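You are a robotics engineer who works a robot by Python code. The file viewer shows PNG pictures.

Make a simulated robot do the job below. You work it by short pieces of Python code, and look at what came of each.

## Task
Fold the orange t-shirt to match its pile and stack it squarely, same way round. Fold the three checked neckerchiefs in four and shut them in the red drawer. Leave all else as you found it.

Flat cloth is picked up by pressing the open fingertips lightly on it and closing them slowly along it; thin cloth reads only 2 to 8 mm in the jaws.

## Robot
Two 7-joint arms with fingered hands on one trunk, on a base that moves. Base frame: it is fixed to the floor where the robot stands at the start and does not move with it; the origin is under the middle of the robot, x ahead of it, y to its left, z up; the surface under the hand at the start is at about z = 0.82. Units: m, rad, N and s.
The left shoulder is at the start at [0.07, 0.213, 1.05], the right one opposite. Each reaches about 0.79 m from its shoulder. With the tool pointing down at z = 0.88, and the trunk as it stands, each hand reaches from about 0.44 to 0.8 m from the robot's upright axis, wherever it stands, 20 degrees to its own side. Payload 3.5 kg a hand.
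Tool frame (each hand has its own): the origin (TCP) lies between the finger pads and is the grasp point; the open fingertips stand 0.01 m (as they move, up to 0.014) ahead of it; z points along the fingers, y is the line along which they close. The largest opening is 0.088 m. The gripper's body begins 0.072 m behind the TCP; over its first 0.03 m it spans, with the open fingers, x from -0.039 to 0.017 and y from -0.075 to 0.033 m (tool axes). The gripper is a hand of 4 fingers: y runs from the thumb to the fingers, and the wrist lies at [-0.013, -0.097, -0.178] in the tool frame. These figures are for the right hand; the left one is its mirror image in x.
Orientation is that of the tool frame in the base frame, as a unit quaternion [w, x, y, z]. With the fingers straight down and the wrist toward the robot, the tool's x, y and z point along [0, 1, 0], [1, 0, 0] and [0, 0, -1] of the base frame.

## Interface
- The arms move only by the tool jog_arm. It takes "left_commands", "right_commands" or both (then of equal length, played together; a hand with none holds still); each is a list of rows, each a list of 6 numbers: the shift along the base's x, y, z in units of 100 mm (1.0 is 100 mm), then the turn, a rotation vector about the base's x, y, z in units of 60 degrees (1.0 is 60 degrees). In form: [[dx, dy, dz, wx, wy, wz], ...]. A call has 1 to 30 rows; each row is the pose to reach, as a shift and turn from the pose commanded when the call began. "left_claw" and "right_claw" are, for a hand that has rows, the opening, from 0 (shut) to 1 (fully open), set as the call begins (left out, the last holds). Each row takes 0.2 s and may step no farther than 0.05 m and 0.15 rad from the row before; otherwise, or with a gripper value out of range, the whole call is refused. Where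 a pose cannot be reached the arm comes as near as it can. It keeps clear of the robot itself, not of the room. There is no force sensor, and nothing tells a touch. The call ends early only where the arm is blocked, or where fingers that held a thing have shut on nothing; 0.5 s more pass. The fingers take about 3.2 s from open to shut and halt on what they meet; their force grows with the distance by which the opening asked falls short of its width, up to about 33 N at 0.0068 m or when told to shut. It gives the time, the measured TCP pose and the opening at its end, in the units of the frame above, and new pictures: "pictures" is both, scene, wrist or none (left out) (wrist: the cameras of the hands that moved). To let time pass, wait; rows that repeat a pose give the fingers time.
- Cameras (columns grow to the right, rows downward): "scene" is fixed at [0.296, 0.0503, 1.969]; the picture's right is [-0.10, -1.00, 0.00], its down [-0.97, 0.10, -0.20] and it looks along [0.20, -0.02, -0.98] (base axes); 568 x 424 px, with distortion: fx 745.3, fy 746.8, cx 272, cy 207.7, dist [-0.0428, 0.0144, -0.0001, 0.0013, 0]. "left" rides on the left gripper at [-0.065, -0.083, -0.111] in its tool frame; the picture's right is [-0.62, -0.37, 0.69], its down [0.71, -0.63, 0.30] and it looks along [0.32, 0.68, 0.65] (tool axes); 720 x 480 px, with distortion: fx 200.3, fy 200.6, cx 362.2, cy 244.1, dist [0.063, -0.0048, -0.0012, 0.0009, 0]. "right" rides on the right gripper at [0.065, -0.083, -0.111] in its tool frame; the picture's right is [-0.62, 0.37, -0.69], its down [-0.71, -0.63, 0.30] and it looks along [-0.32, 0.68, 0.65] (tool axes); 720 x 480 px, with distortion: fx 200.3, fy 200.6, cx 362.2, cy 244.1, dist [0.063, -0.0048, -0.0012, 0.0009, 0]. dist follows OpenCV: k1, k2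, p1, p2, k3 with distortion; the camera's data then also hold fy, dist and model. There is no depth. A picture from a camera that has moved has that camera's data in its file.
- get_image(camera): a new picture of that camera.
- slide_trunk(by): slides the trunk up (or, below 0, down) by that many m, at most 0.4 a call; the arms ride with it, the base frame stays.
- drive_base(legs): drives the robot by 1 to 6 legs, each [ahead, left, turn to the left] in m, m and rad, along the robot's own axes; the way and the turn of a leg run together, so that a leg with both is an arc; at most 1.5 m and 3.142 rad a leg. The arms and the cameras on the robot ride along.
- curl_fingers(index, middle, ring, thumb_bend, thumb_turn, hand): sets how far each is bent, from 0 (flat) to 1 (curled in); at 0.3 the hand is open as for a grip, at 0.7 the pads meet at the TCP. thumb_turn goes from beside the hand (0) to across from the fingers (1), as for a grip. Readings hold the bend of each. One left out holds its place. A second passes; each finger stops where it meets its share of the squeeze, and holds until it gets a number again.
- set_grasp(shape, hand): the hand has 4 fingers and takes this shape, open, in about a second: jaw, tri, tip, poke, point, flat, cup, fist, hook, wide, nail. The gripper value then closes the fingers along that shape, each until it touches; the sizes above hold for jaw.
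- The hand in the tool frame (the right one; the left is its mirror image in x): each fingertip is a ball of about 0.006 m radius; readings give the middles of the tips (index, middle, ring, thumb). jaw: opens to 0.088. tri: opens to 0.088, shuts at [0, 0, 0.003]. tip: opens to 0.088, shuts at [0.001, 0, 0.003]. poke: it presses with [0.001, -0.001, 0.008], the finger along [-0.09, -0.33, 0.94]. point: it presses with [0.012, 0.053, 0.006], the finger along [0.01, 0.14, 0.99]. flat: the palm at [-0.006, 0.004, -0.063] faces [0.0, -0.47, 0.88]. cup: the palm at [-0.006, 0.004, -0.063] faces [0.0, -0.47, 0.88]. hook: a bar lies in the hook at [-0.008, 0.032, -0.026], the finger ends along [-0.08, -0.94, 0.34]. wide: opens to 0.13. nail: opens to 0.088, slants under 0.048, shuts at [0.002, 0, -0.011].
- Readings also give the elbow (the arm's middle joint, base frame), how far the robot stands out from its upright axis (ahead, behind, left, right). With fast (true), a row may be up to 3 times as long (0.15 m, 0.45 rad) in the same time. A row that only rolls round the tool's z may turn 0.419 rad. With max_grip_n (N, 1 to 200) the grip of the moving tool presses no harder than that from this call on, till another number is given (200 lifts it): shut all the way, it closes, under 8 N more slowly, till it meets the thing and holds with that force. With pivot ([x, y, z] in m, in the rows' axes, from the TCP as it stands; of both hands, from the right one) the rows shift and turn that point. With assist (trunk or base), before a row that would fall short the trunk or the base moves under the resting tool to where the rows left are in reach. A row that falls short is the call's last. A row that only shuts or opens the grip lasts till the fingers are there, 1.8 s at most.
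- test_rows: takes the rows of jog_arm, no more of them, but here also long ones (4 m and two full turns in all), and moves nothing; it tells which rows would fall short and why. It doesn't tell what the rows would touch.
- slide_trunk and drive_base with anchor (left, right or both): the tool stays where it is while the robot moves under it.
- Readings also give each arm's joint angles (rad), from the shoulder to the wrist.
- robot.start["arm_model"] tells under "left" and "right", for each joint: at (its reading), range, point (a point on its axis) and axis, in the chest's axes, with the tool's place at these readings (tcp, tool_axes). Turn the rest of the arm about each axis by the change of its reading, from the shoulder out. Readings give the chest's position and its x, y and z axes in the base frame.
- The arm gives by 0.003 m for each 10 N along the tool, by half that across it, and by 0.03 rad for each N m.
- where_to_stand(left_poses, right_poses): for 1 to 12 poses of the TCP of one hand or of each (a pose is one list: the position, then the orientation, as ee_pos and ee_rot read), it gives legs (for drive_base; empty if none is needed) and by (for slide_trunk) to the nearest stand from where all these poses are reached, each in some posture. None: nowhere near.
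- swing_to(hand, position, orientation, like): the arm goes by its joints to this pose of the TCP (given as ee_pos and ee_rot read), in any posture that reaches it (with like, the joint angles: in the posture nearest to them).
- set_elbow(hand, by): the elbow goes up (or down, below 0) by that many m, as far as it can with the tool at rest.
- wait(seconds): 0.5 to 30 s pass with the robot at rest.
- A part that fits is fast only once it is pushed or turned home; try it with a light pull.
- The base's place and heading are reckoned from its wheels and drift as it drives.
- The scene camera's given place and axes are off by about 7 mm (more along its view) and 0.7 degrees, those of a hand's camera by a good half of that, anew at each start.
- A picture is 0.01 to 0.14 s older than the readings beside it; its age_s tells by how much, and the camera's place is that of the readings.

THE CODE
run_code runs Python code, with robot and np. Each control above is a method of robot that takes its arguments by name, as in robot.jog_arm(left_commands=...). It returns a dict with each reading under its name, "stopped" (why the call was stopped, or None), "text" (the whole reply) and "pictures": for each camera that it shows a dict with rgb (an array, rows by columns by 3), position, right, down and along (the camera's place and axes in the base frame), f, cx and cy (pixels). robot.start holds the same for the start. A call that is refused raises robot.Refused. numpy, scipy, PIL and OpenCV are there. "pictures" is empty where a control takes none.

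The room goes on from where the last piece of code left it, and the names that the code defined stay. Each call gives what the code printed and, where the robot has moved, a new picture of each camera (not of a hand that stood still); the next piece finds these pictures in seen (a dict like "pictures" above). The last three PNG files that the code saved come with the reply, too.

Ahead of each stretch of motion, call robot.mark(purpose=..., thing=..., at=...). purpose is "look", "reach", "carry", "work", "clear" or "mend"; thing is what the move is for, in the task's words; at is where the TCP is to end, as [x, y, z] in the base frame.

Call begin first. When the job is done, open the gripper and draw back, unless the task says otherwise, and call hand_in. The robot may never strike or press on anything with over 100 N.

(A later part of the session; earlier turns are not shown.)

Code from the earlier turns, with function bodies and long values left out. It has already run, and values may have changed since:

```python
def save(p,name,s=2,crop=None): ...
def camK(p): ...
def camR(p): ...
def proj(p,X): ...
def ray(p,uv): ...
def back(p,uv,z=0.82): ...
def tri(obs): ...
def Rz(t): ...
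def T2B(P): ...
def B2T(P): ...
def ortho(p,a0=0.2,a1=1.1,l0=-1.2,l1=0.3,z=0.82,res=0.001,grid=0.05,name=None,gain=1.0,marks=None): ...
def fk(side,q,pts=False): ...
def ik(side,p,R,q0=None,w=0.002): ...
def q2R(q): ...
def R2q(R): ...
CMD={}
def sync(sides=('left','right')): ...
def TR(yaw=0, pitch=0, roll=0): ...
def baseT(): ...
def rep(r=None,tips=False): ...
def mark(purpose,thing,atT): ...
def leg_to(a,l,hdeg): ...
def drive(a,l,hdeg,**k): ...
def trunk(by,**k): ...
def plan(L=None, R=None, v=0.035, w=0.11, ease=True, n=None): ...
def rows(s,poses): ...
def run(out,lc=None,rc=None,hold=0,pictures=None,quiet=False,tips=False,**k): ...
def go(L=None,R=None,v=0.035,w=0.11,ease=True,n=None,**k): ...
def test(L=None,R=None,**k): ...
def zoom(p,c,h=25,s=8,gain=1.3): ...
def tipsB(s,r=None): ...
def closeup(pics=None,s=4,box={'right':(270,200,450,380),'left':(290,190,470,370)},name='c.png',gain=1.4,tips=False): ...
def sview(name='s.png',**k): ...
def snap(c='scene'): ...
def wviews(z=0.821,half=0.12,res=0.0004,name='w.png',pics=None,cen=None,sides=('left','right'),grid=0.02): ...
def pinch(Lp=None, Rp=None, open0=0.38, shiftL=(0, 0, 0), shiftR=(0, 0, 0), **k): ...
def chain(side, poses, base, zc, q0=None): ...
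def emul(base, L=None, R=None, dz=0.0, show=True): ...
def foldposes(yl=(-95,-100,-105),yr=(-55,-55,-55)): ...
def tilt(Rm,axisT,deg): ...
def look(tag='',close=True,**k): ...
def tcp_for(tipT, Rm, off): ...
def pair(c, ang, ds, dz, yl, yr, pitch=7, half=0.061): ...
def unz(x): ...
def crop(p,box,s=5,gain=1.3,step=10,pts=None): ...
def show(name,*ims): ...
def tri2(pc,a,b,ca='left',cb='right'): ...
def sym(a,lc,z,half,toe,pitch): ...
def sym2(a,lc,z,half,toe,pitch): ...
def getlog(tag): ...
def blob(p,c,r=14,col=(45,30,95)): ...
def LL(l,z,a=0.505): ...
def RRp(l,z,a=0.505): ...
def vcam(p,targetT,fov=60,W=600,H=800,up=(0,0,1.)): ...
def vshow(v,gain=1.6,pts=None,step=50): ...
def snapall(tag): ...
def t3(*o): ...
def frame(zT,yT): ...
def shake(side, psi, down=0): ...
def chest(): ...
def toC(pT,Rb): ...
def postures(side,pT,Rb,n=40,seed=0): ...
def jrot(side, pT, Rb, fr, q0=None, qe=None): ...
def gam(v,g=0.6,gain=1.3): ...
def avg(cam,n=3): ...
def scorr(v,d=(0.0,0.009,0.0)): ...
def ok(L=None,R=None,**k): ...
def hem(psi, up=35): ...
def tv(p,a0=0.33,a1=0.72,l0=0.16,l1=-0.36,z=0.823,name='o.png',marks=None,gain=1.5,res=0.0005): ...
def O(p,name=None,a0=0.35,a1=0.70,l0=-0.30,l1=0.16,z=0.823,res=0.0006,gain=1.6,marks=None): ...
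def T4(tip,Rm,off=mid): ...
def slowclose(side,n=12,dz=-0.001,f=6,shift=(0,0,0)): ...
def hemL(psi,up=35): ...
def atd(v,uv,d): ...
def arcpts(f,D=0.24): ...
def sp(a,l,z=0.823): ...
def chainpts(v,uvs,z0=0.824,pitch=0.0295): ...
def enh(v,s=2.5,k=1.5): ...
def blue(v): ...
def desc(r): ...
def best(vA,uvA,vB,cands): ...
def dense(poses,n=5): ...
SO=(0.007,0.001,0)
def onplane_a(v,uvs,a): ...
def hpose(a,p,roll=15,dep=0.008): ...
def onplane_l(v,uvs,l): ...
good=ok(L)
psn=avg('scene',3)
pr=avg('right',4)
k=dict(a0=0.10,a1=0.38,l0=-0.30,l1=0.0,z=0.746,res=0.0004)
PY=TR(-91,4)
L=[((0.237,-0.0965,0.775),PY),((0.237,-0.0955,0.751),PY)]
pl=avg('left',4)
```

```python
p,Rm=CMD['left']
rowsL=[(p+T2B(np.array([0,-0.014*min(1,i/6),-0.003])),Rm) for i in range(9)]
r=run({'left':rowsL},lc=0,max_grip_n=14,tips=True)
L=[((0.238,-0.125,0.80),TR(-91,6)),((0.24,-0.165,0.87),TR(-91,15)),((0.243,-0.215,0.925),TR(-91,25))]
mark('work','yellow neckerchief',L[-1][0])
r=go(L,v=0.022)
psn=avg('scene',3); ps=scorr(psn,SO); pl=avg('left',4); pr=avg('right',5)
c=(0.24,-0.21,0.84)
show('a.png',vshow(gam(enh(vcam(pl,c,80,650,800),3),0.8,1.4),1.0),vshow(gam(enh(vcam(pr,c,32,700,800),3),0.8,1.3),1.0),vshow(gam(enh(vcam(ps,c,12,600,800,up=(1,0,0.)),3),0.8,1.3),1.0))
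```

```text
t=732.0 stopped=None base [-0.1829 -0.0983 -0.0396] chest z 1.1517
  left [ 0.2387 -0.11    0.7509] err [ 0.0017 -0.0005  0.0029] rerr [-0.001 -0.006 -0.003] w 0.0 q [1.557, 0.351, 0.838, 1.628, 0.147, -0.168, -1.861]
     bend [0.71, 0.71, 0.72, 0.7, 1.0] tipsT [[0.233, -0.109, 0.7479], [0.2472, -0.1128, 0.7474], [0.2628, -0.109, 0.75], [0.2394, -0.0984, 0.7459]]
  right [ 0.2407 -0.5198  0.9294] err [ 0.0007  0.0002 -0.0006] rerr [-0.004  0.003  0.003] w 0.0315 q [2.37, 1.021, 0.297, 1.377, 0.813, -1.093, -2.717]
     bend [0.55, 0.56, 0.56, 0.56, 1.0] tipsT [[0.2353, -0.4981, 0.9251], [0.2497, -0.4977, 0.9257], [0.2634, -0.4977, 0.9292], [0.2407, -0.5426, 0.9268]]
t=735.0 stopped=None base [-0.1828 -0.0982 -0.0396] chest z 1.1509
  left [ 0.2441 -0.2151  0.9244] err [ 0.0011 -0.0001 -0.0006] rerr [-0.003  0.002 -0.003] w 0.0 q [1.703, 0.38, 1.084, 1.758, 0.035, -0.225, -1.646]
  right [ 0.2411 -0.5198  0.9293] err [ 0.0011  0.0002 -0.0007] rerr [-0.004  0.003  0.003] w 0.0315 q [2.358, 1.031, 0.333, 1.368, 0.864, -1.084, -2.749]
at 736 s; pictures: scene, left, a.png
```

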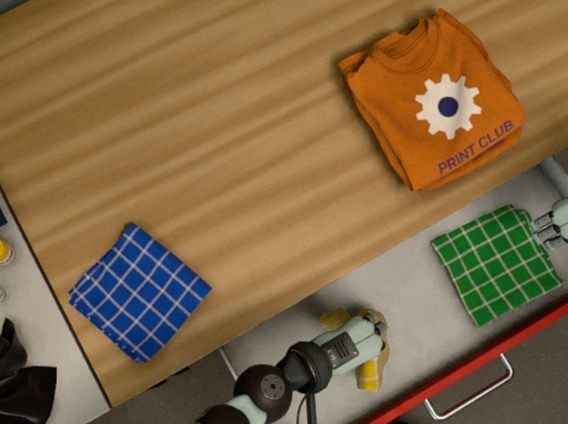

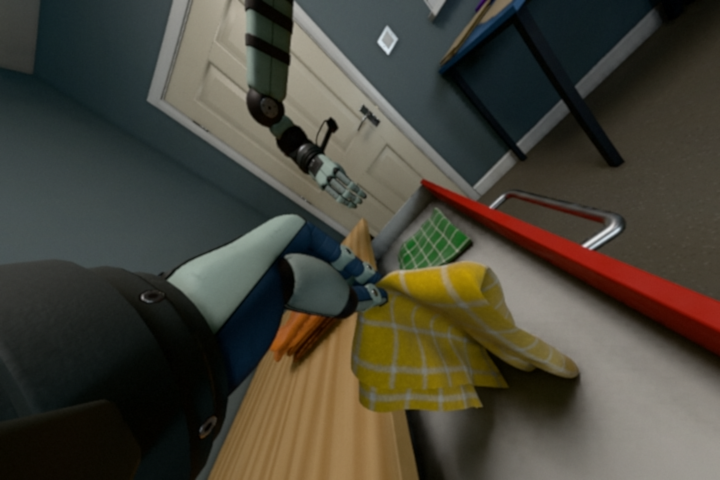

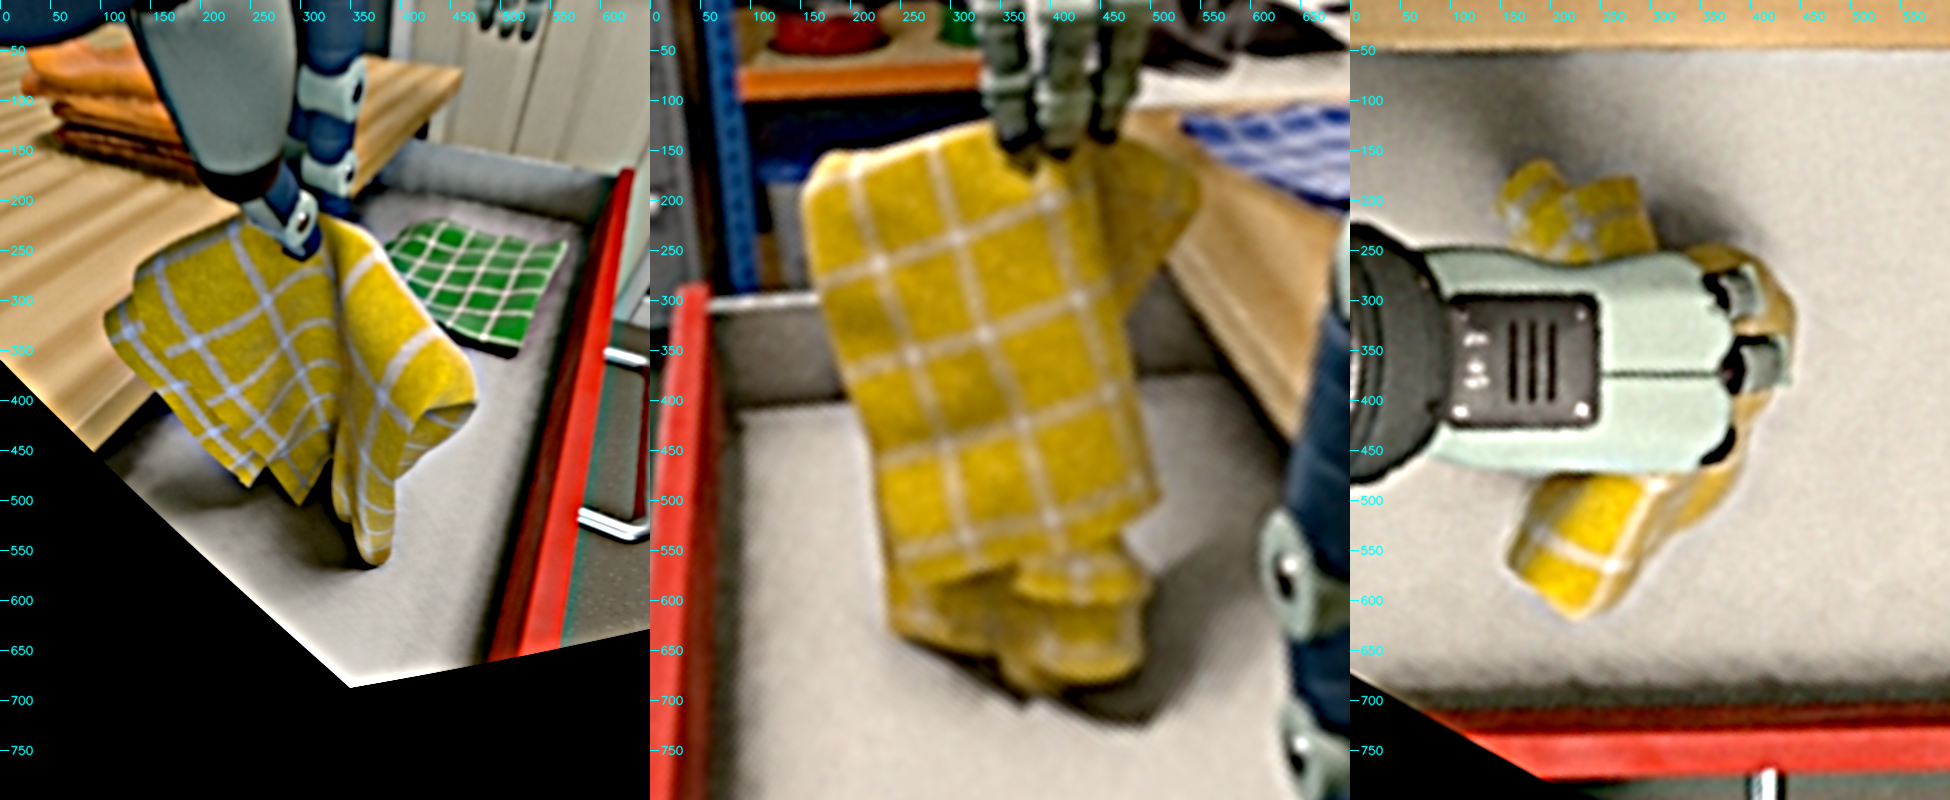

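```python
pl=avg('left',10); pr=avg('right',12)
vl=vcam(pl,(0.24,-0.20,0.85),62,1000,1000); vr=vcam(pr,(0.235,-0.23,0.835),24,900,1000)
show('a.png',vshow(gam(enh(vl,3),0.8,1.4),1.0),vshow(gam(enh(vr,5),0.8,1.3),1.0))
show('b.png',vshow(blue(vl),1.0),vshow(blue(vr),1.0))
print(B2T(pl['position']),B2T(pr['position']))
```

```text
[ 0.1815 -0.0907  0.9887] [ 0.1757 -0.6037  1.0421]
at 736 s; pictures: a.png, b.png
```

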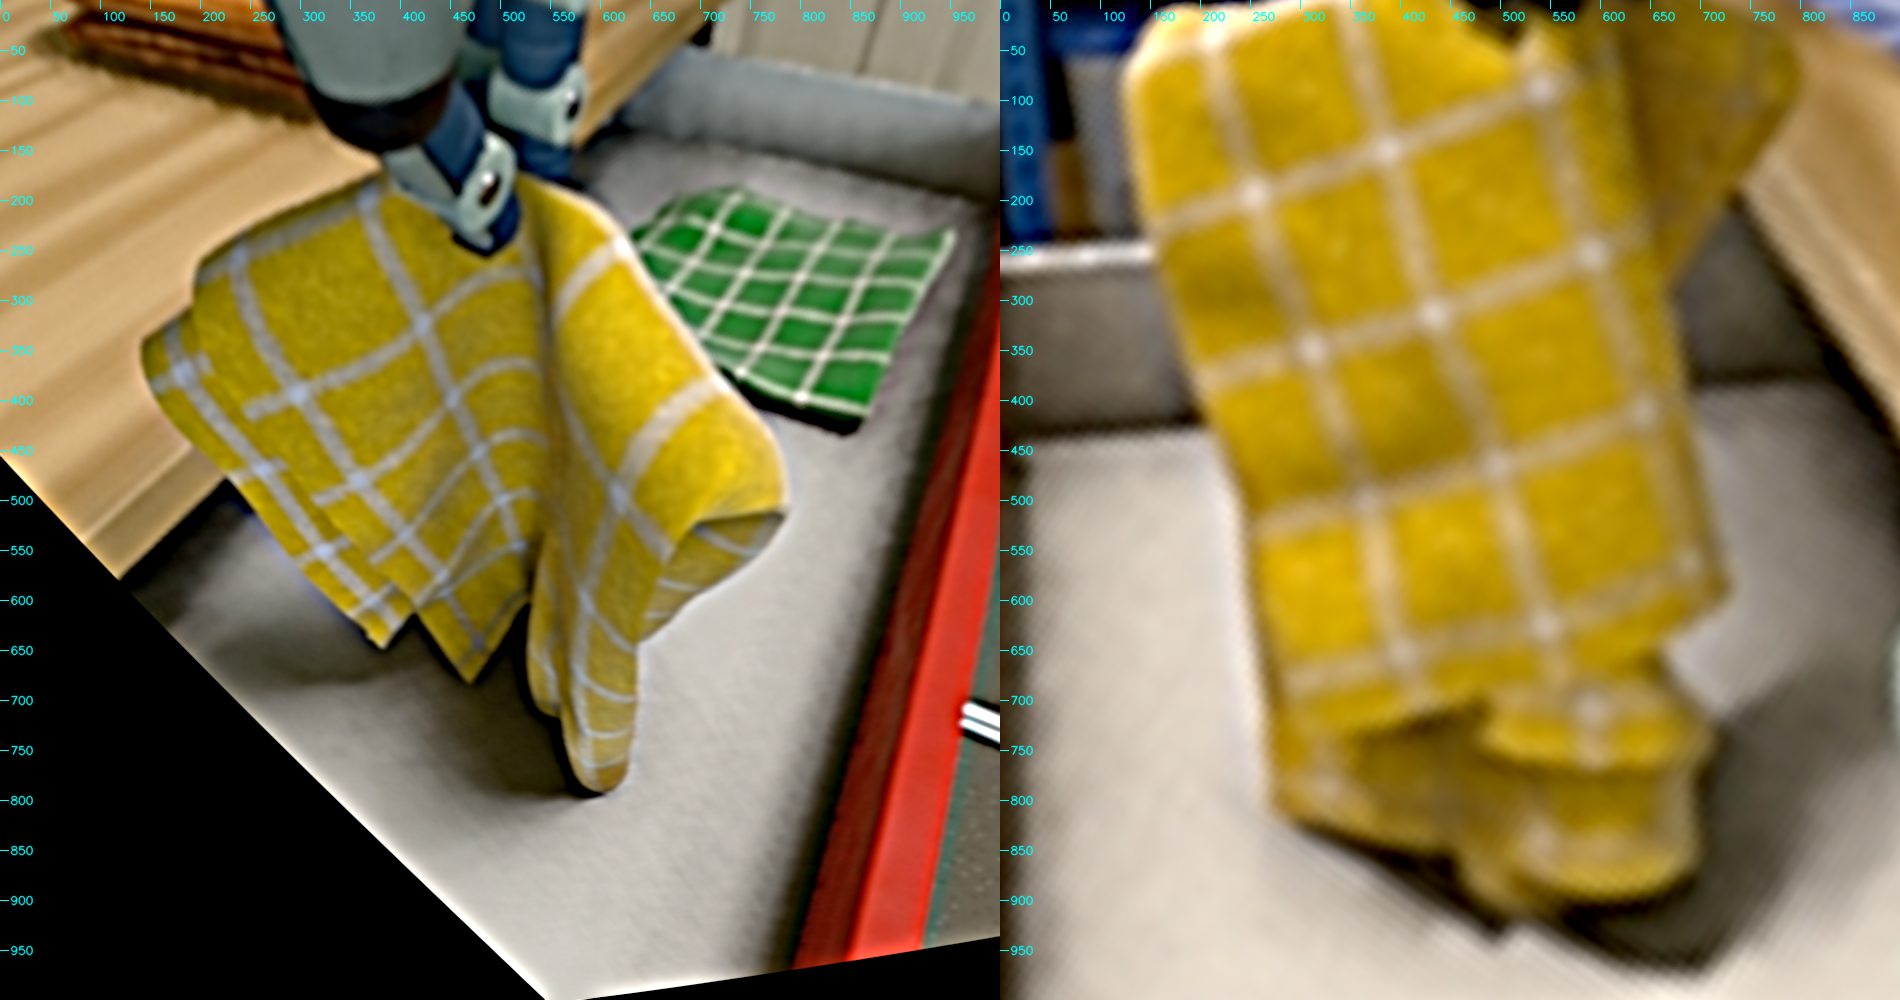

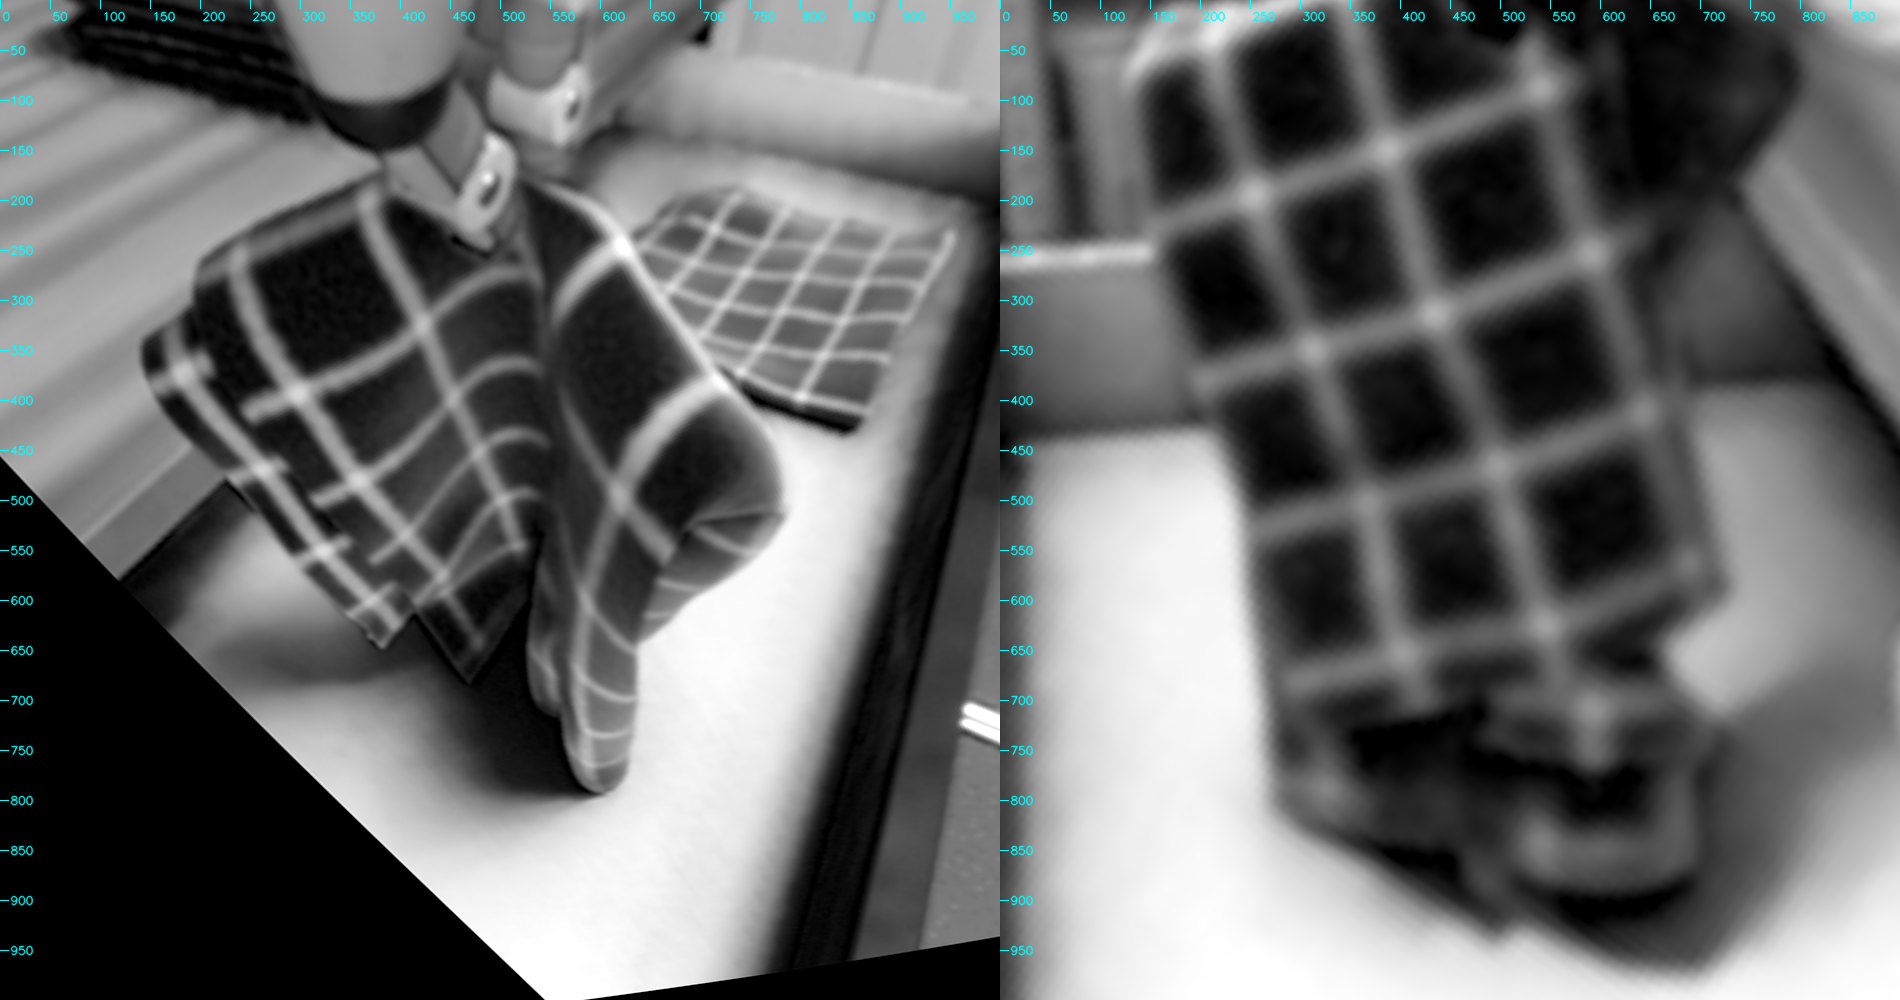

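```python
L=[((0.243,-0.16,0.94),TR(-91,5)),((0.243,-0.095,0.935),TR(-91,-22)),((0.243,-0.105,0.912),TR(-91,-26)),((0.243,-0.14,0.89),TR(-91,-28)),((0.243,-0.185,0.858),TR(-91,-28)),((0.243,-0.228,0.815),TR(-91,-27)),((0.243,-0.258,0.78),TR(-91,-25)),((0.243,-0.268,0.762),TR(-91,-24))]
good=ok(L); print(good)
if good:
    mark('work','yellow neckerchief',L[-1][0])
    r=go(L,v=0.022)
    psn=avg('scene',3); ps=scorr(psn,SO); pl=avg('left',4); pr=avg('right',5)
    k=dict(a0=0.10,a1=0.38,l0=-0.34,l1=-0.04,z=0.746,res=0.0005)
    show('a.png',O(gam(pl,0.8,1.4),None,gain=1.0,**k),O(ps,None,gain=1.3,**k),vshow(gam(enh(vcam(pr,(0.24,-0.22,0.76),26,700,560),3),0.8,1.3),1.0))
```

```text
left hand would fall short: row 16, 17, 18 (row 16: joint 2 at its end (1 is at the shoulder); short by 0.019 m and 0.017 rad; no clear posture reaches the last pose from here; it does with the base 0.1 m ahead and 0.0 to the left; it does with the tool turned by [0.087, -0.227, -0.105] rad about the base axes; with assist the r
False
at 736 s; pictures: scene
```

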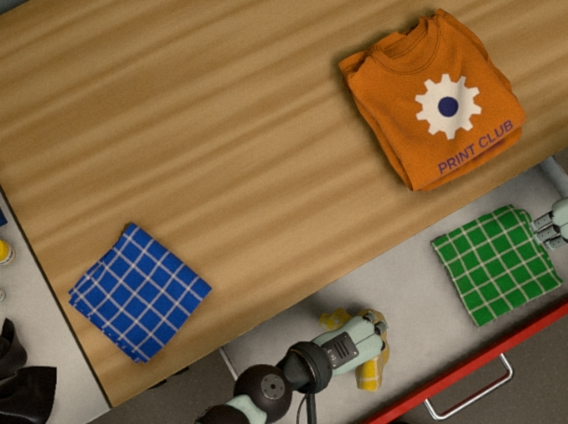

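```python
for pe,ro in ((-14,0),(-10,0),(-10,6),(-4,6)):
    L=[((0.243,-0.16,0.94),TR(-91,5)),((0.243,-0.095,0.935),TR(-91,-22)),((0.243,-0.105,0.912),TR(-91,-26)),((0.243,-0.14,0.89),TR(-91,-26)),((0.243,-0.185,0.858),TR(-91,-22,ro/2)),((0.243,-0.228,0.815),TR(-91,pe-5,ro)),((0.243,-0.258,0.78),TR(-91,pe-1,ro)),((0.243,-0.266,0.762),TR(-91,pe,ro))]
    good=ok(L)
    if good: break
print(good,pe,ro)
if good:
    mark('work','yellow neckerchief',L[-1][0])
    r=go(L,v=0.022)
    psn=avg('scene',3); ps=scorr(psn,SO); pl=avg('left',4); pr=avg('right',5)
    k=dict(a0=0.10,a1=0.38,l0=-0.34,l1=-0.04,z=0.746,res=0.0005)
    show('a.png',O(gam(pl,0.8,1.4),None,gain=1.0,**k),O(ps,None,gain=1.3,**k),vshow(gam(enh(vcam(pr,(0.24,-0.22,0.76),26,700,560),3),0.8,1.3),1.0))
```

```text
True -14 0
t=740.9 stopped=None base [-0.1828 -0.0982 -0.0396] chest z 1.1512
  left [ 0.244  -0.2663  0.7606] err [ 0.001  -0.0003 -0.0014] rerr [ 0.001  0.002 -0.002] w 0.0 q [1.607, -0.372, 0.813, 1.075, 0.449, -0.346, -1.44]
  right [ 0.2413 -0.5199  0.9292] err [ 0.0013  0.0001 -0.0008] rerr [-0.004  0.003  0.003] w 0.0315 q [2.358, 1.033, 0.335, 1.372, 0.864, -1.08, -2.747]
at 741 s; pictures: scene, left, a.png
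```

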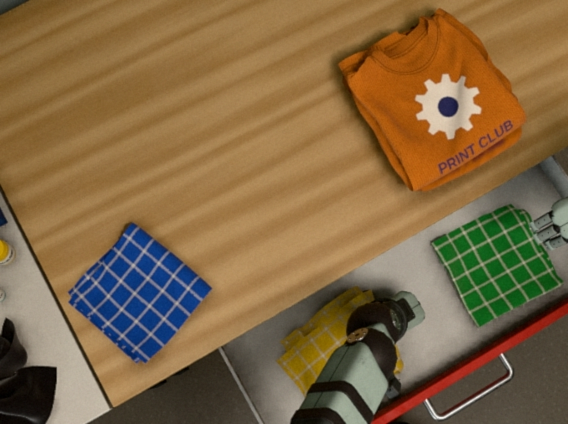

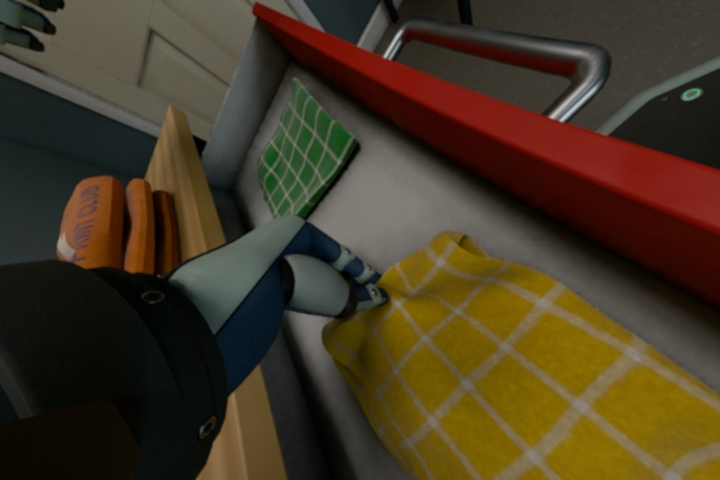

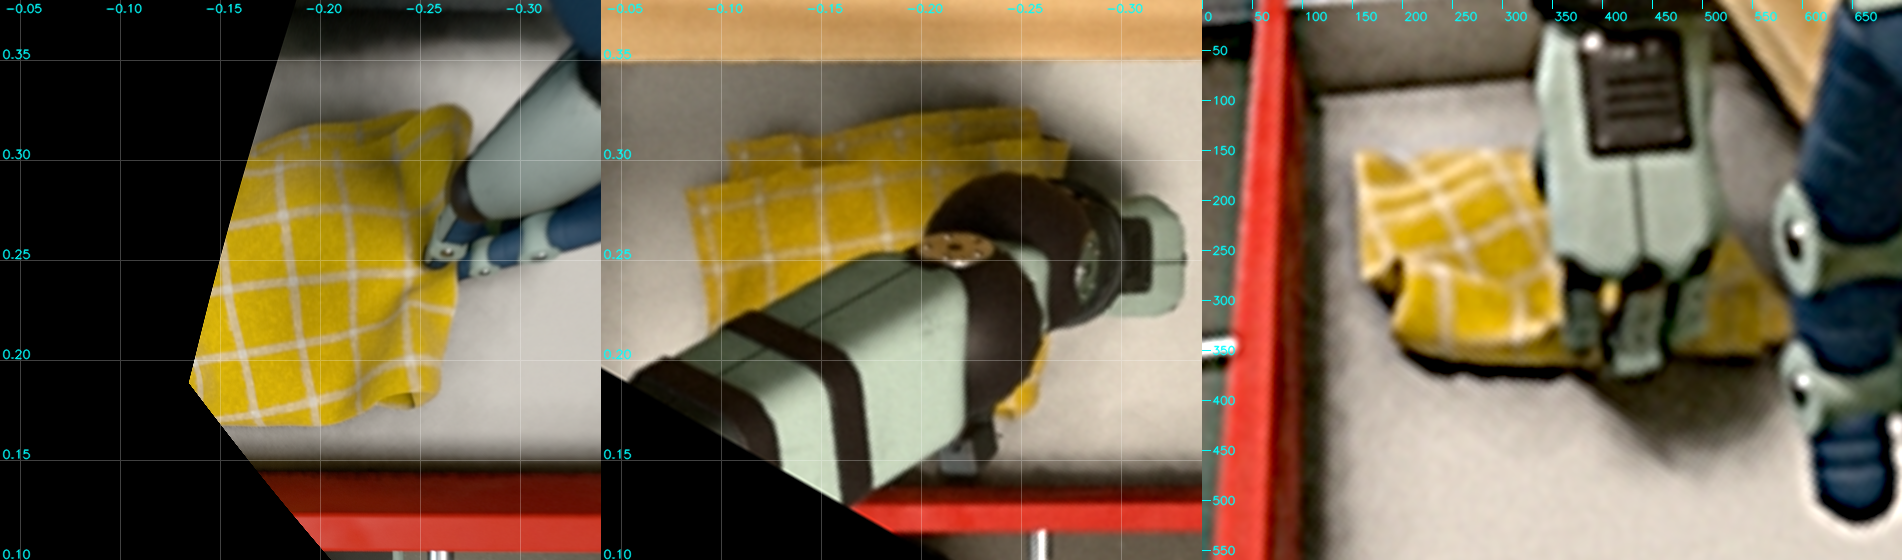

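```python
mark('clear','yellow neckerchief',(0.27,-0.24,0.87))
r=go([((0.243,-0.271,0.767),TR(-91,-11))],n=6,ease=False,lc=0.38,quiet=True)
PB=TR(-70,-2,14)
L=[((0.245,-0.275,0.80),TR(-90,-6)),((0.28,-0.23,0.875),TR(-86,-3,2)),((0.42,-0.08,0.92),TR(-75,-2,10)),((0.495,-0.012,0.895),PB)]
good=ok(L+[((0.503,-0.006,0.83),PB)]); print(good)
if good:
    mark('reach','blue neckerchief',L[-1][0])
    r=go(L,v=0.032,lc=0.38)
    psn=avg('scene',5); ps=scorr(psn,SO); pl=avg('left',4); pr=avg('right',6)
    k=dict(a0=0.10,a1=0.38,l0=-0.34,l1=-0.04,z=0.746,res=0.0004)
    show('a.png',O(ps,None,gain=1.3,**k),vshow(gam(enh(vcam(pr,(0.24,-0.19,0.755),24,900,700),4),0.8,1.3),1.0))
```

```text
True
t=746.6 stopped=None base [-0.1828 -0.0982 -0.0396] chest z 1.1512
  left [ 0.496  -0.012   0.8942] err [ 0.001  -0.     -0.0008] rerr [ 0.003  0.003 -0.002] w 0.033 q [1.766, 0.192, 0.777, 0.871, 0.284, -0.555, -1.669]
  right [ 0.2411 -0.5198  0.9292] err [ 0.0011  0.0002 -0.0008] rerr [-0.004  0.003  0.003] w 0.0315 q [2.358, 1.033, 0.333, 1.37, 0.864, -1.082, -2.751]
at 747 s; pictures: scene, left, a.png
```

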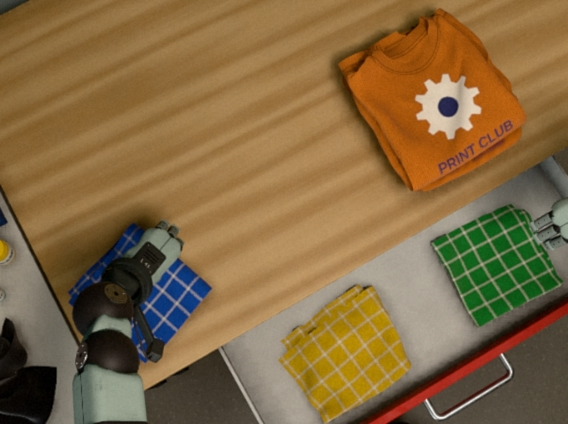

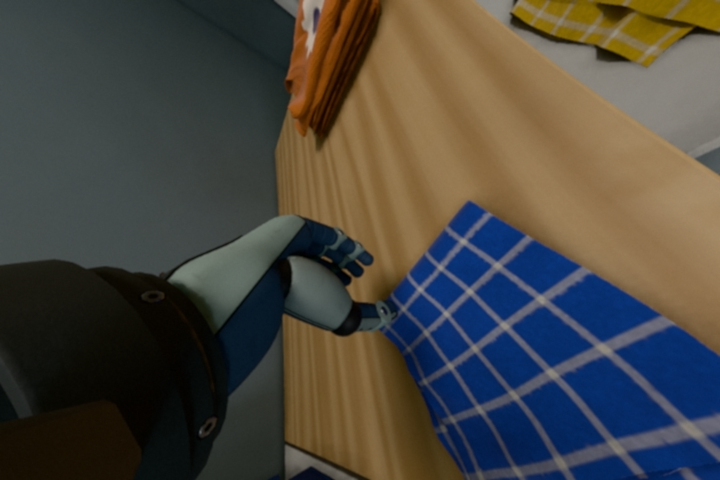

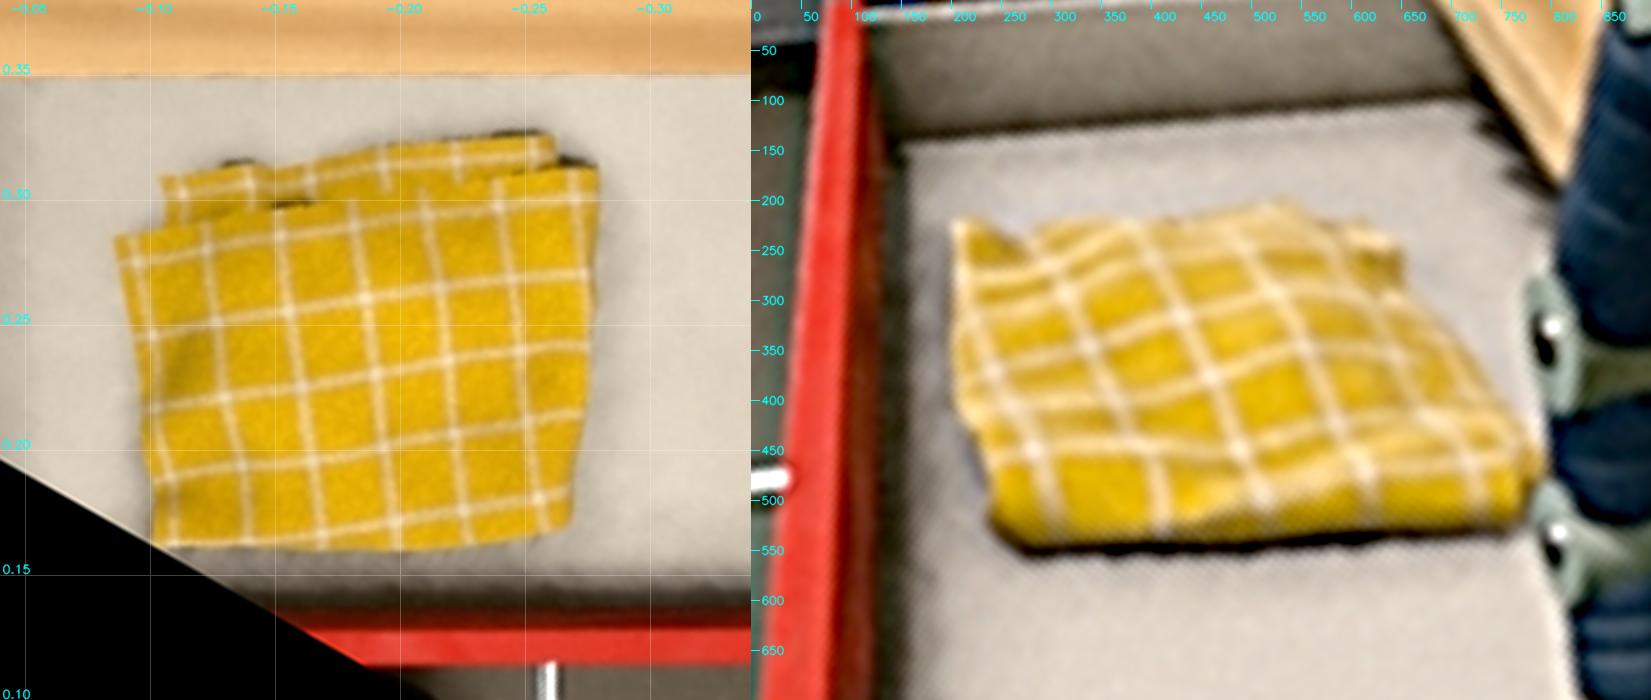

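```python
pl=avg('left',10); psn=avg('scene',10); ps=scorr(psn,SO)
v=vcam(pl,(0.31,-0.17,0.75),30,1400,700)
show('a.png',vshow(gam(enh(v,5),0.8,1.5),1.0))
vs=vcam(ps,(0.25,-0.18,0.75),9.5,1200,1000,up=(1,0,0.))
show('b.png',vshow(gam(enh(vs,5),0.8,1.2),1.0)); print(B2T(pl['position']))
```

```text
[0.3845 0.0323 0.9893]
at 747 s; pictures: a.png, b.png
```

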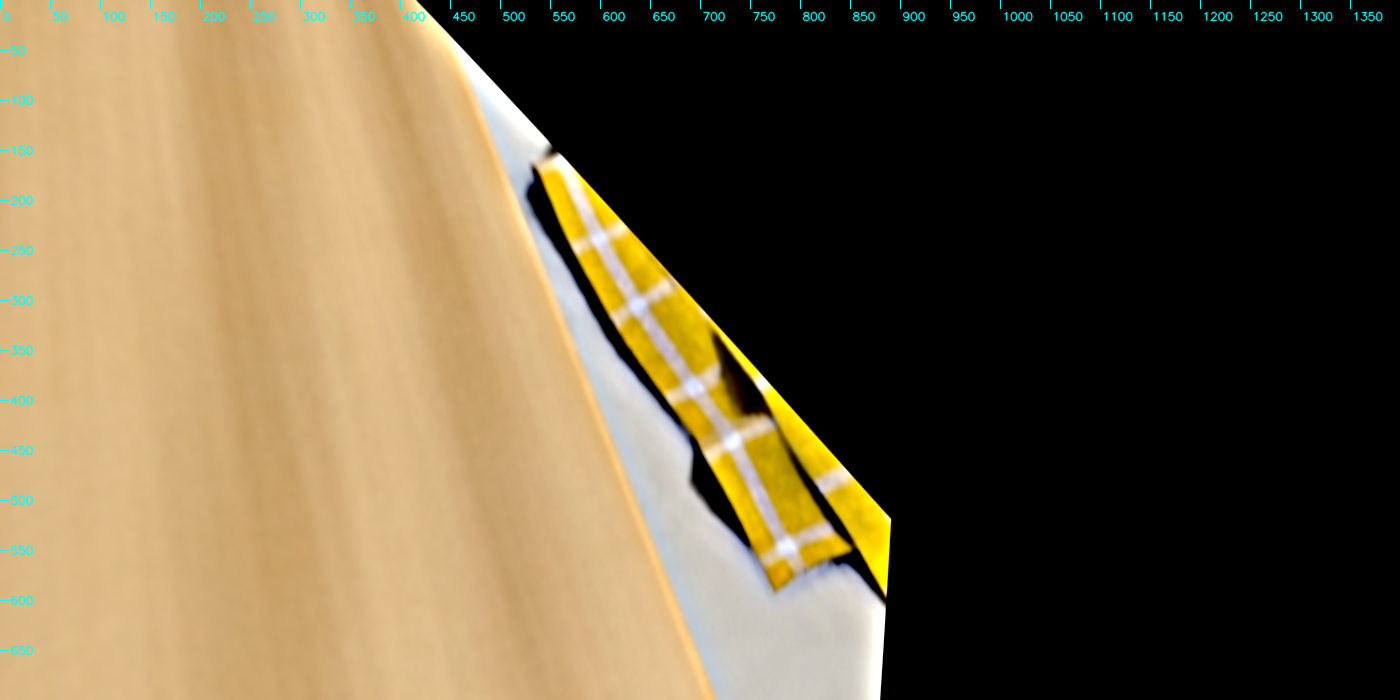

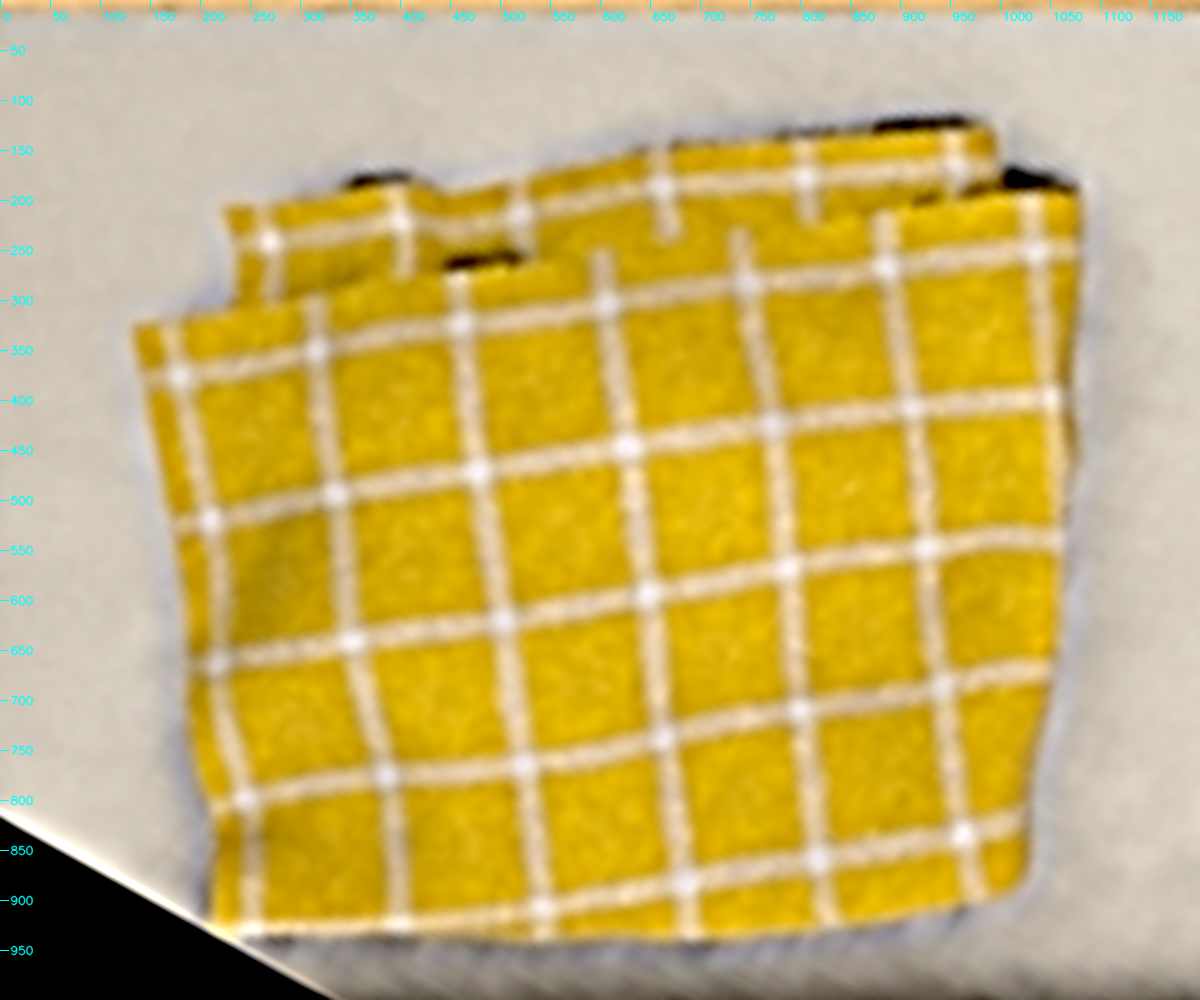

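```python
PY2=TR(98,0)
R=[((0.242,-0.36,0.87),TR(94,0)),((0.243,-0.252,0.795),PY2)]
print(ok(None,R+[((0.243,-0.247,0.753),PY2),((0.243,-0.21,0.93),TR(92,-20)),((0.243,-0.06,0.765),TR(90,-20))]))
mark('mend','yellow neckerchief',R[-1][0])
r=go(None,R,v=0.03,rc=0.41,tips=True)
pr=avg('right',6)
vr=vcam(pr,(0.243,-0.24,0.755),60,1000,900,up=(1,0,0.))
show('a.png',vshow(gam(enh(vr,3),0.8,1.3),1.0),O(gam(pr,0.8,1.3),None,0.12,0.36,-0.32,-0.06,z=0.753,res=0.0004,gain=1.0))
```

```text
True
t=750.0 stopped=None base [-0.1828 -0.0982 -0.0396] chest z 1.1529
  left [ 0.4966 -0.0114  0.8936] err [ 0.0016  0.0006 -0.0014] rerr [ 0.003  0.003 -0.   ] w 0.033 q [1.763, 0.192, 0.777, 0.873, 0.284, -0.552, -1.669]
     bend [0.54, 0.55, 0.55, 0.54, 1.0] tipsT [[0.5007, -0.0339, 0.8874], [0.5123, -0.0287, 0.8923], [0.5262, -0.0257, 0.8979], [0.4895, 0.0114, 0.8922]]
  right [ 0.2447 -0.252   0.7946] err [ 0.0017  0.     -0.0004] rerr [-0.001  0.004 -0.002] w 0.0353 q [1.763, 0.728, 0.764, 1.731, 0.368, -0.457, -2.189]
     bend [0.53, 0.54, 0.54, 0.55, 1.0] tipsT [[0.2365, -0.2287, 0.7907], [0.2504, -0.2274, 0.7912], [0.2647, -0.2255, 0.7955], [0.2484, -0.2767, 0.7915]]
at 750 s; pictures: scene, right, a.png
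```

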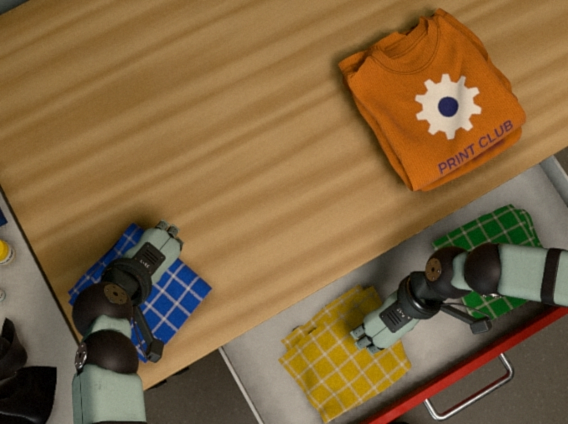

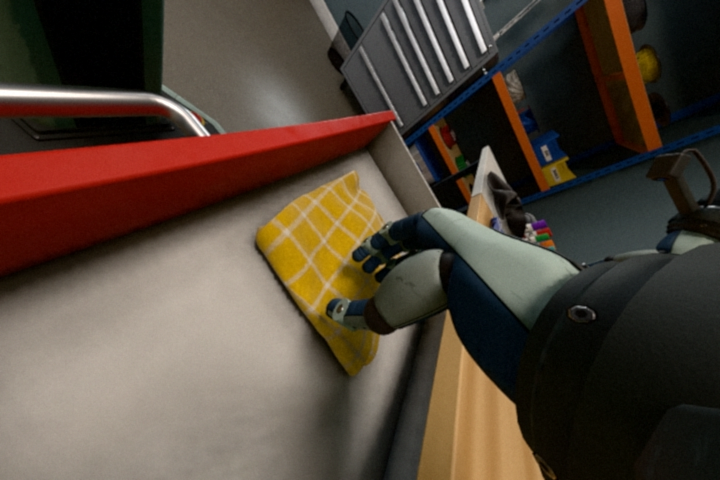

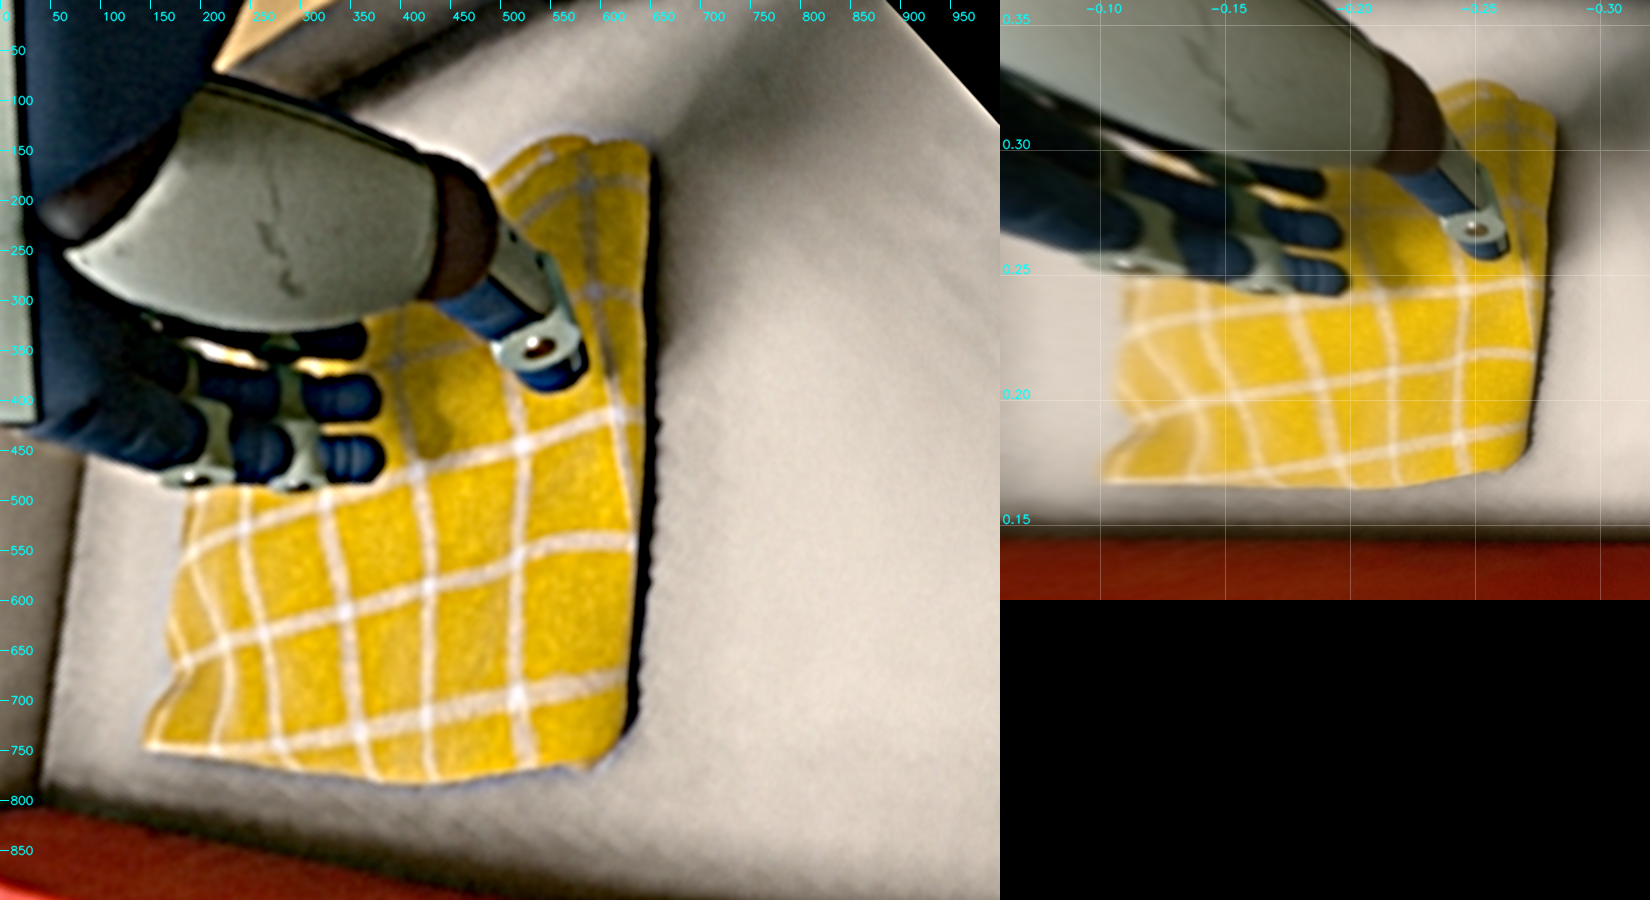

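```python
R=[((0.242,-0.246,0.77),PY2),((0.242,-0.245,0.754),PY2)]
mark('mend','yellow neckerchief',R[-1][0])
r=go(None,R,v=0.013,tips=True)
r=slowclose('right',n=9,dz=-0.001,f=14)
r=go(None,[((0.242,-0.235,0.808),PY2)],v=0.018)
pr=avg('right',6); psn=avg('scene',3); ps=scorr(psn,SO)
vr=vcam(pr,(0.243,-0.235,0.785),65,1000,900)
show('a.png',vshow(gam(enh(vr,3),0.8,1.3),1.0),O(ps,None,0.12,0.36,-0.32,-0.06,z=0.76,res=0.0004,gain=1.3))
```

```text
t=751.1 stopped=None base [-0.1828 -0.0982 -0.0396] chest z 1.153
  left [ 0.4963 -0.0116  0.8937] err [ 0.0013  0.0004 -0.0013] rerr [ 0.003  0.003 -0.   ] w 0.033 q [1.763, 0.192, 0.777, 0.873, 0.284, -0.55, -1.669]
     bend [0.54, 0.55, 0.55, 0.54, 1.0] tipsT [[0.5004, -0.0341, 0.8875], [0.512, -0.0289, 0.8924], [0.5259, -0.0259, 0.898], [0.4891, 0.0112, 0.8923]]
  right [ 0.2431 -0.2448  0.7548] err [0.0011 0.0002 0.0008] rerr [ 0.001  0.004 -0.   ] w 0.0355 q [1.651, 0.67, 0.754, 1.649, 0.297, -0.433, -2.21]
     bend [0.53, 0.54, 0.54, 0.55, 1.0] tipsT [[0.2345, -0.2226, 0.7522], [0.2488, -0.2202, 0.7515], [0.2631, -0.2183, 0.7557], [0.2469, -0.2689, 0.7522]]
t=754.9 stopped=None base [-0.1828 -0.0982 -0.0396] chest z 1.1527
  left [ 0.4962 -0.0116  0.8937] err [ 0.0012  0.0004 -0.0013] rerr [ 0.003  0.003 -0.   ] w 0.033 q [1.761, 0.19, 0.777, 0.869, 0.284, -0.552, -1.669]
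     bend [0.54, 0.55, 0.55, 0.54, 1.0] tipsT [[0.5003, -0.0341, 0.8875], [0.5119, -0.0289, 0.8924], [0.5258, -0.0259, 0.898], [0.4891, 0.0112, 0.8923]]
  right [ 0.2435 -0.2452  0.7549] err [ 0.0015 -0.0002  0.0019] rerr [ 0.     0.002 -0.002] w 0.0 q [1.653, 0.668, 0.754, 1.648, 0.297, -0.433, -2.208]
     bend [0.7, 0.71, 0.72, 0.7, 1.0] tipsT [[0.2392, -0.2426, 0.7508], [0.2507, -0.2423, 0.7511], [0.267, -0.244, 0.7548], [0.2455, -0.2533, 0.7509]]
t=756.1 stopped=None base [-0.1828 -0.0982 -0.0396] chest z 1.1503
  left [ 0.4965 -0.0115  0.8936] err [ 0.0015  0.0005 -0.0014] rerr [ 0.003  0.003 -0.   ] w 0.033 q [1.768, 0.192, 0.777, 0.874, 0.286, -0.553, -1.667]
  right [ 0.2432 -0.2349  0.8082] err [0.0012 0.0001 0.0002] rerr [ 0.     0.002 -0.   ] w 0.0 q [1.796, 0.709, 0.787, 1.773, 0.382, -0.436, -2.135]
at 756 s; pictures: scene, right, a.png
```

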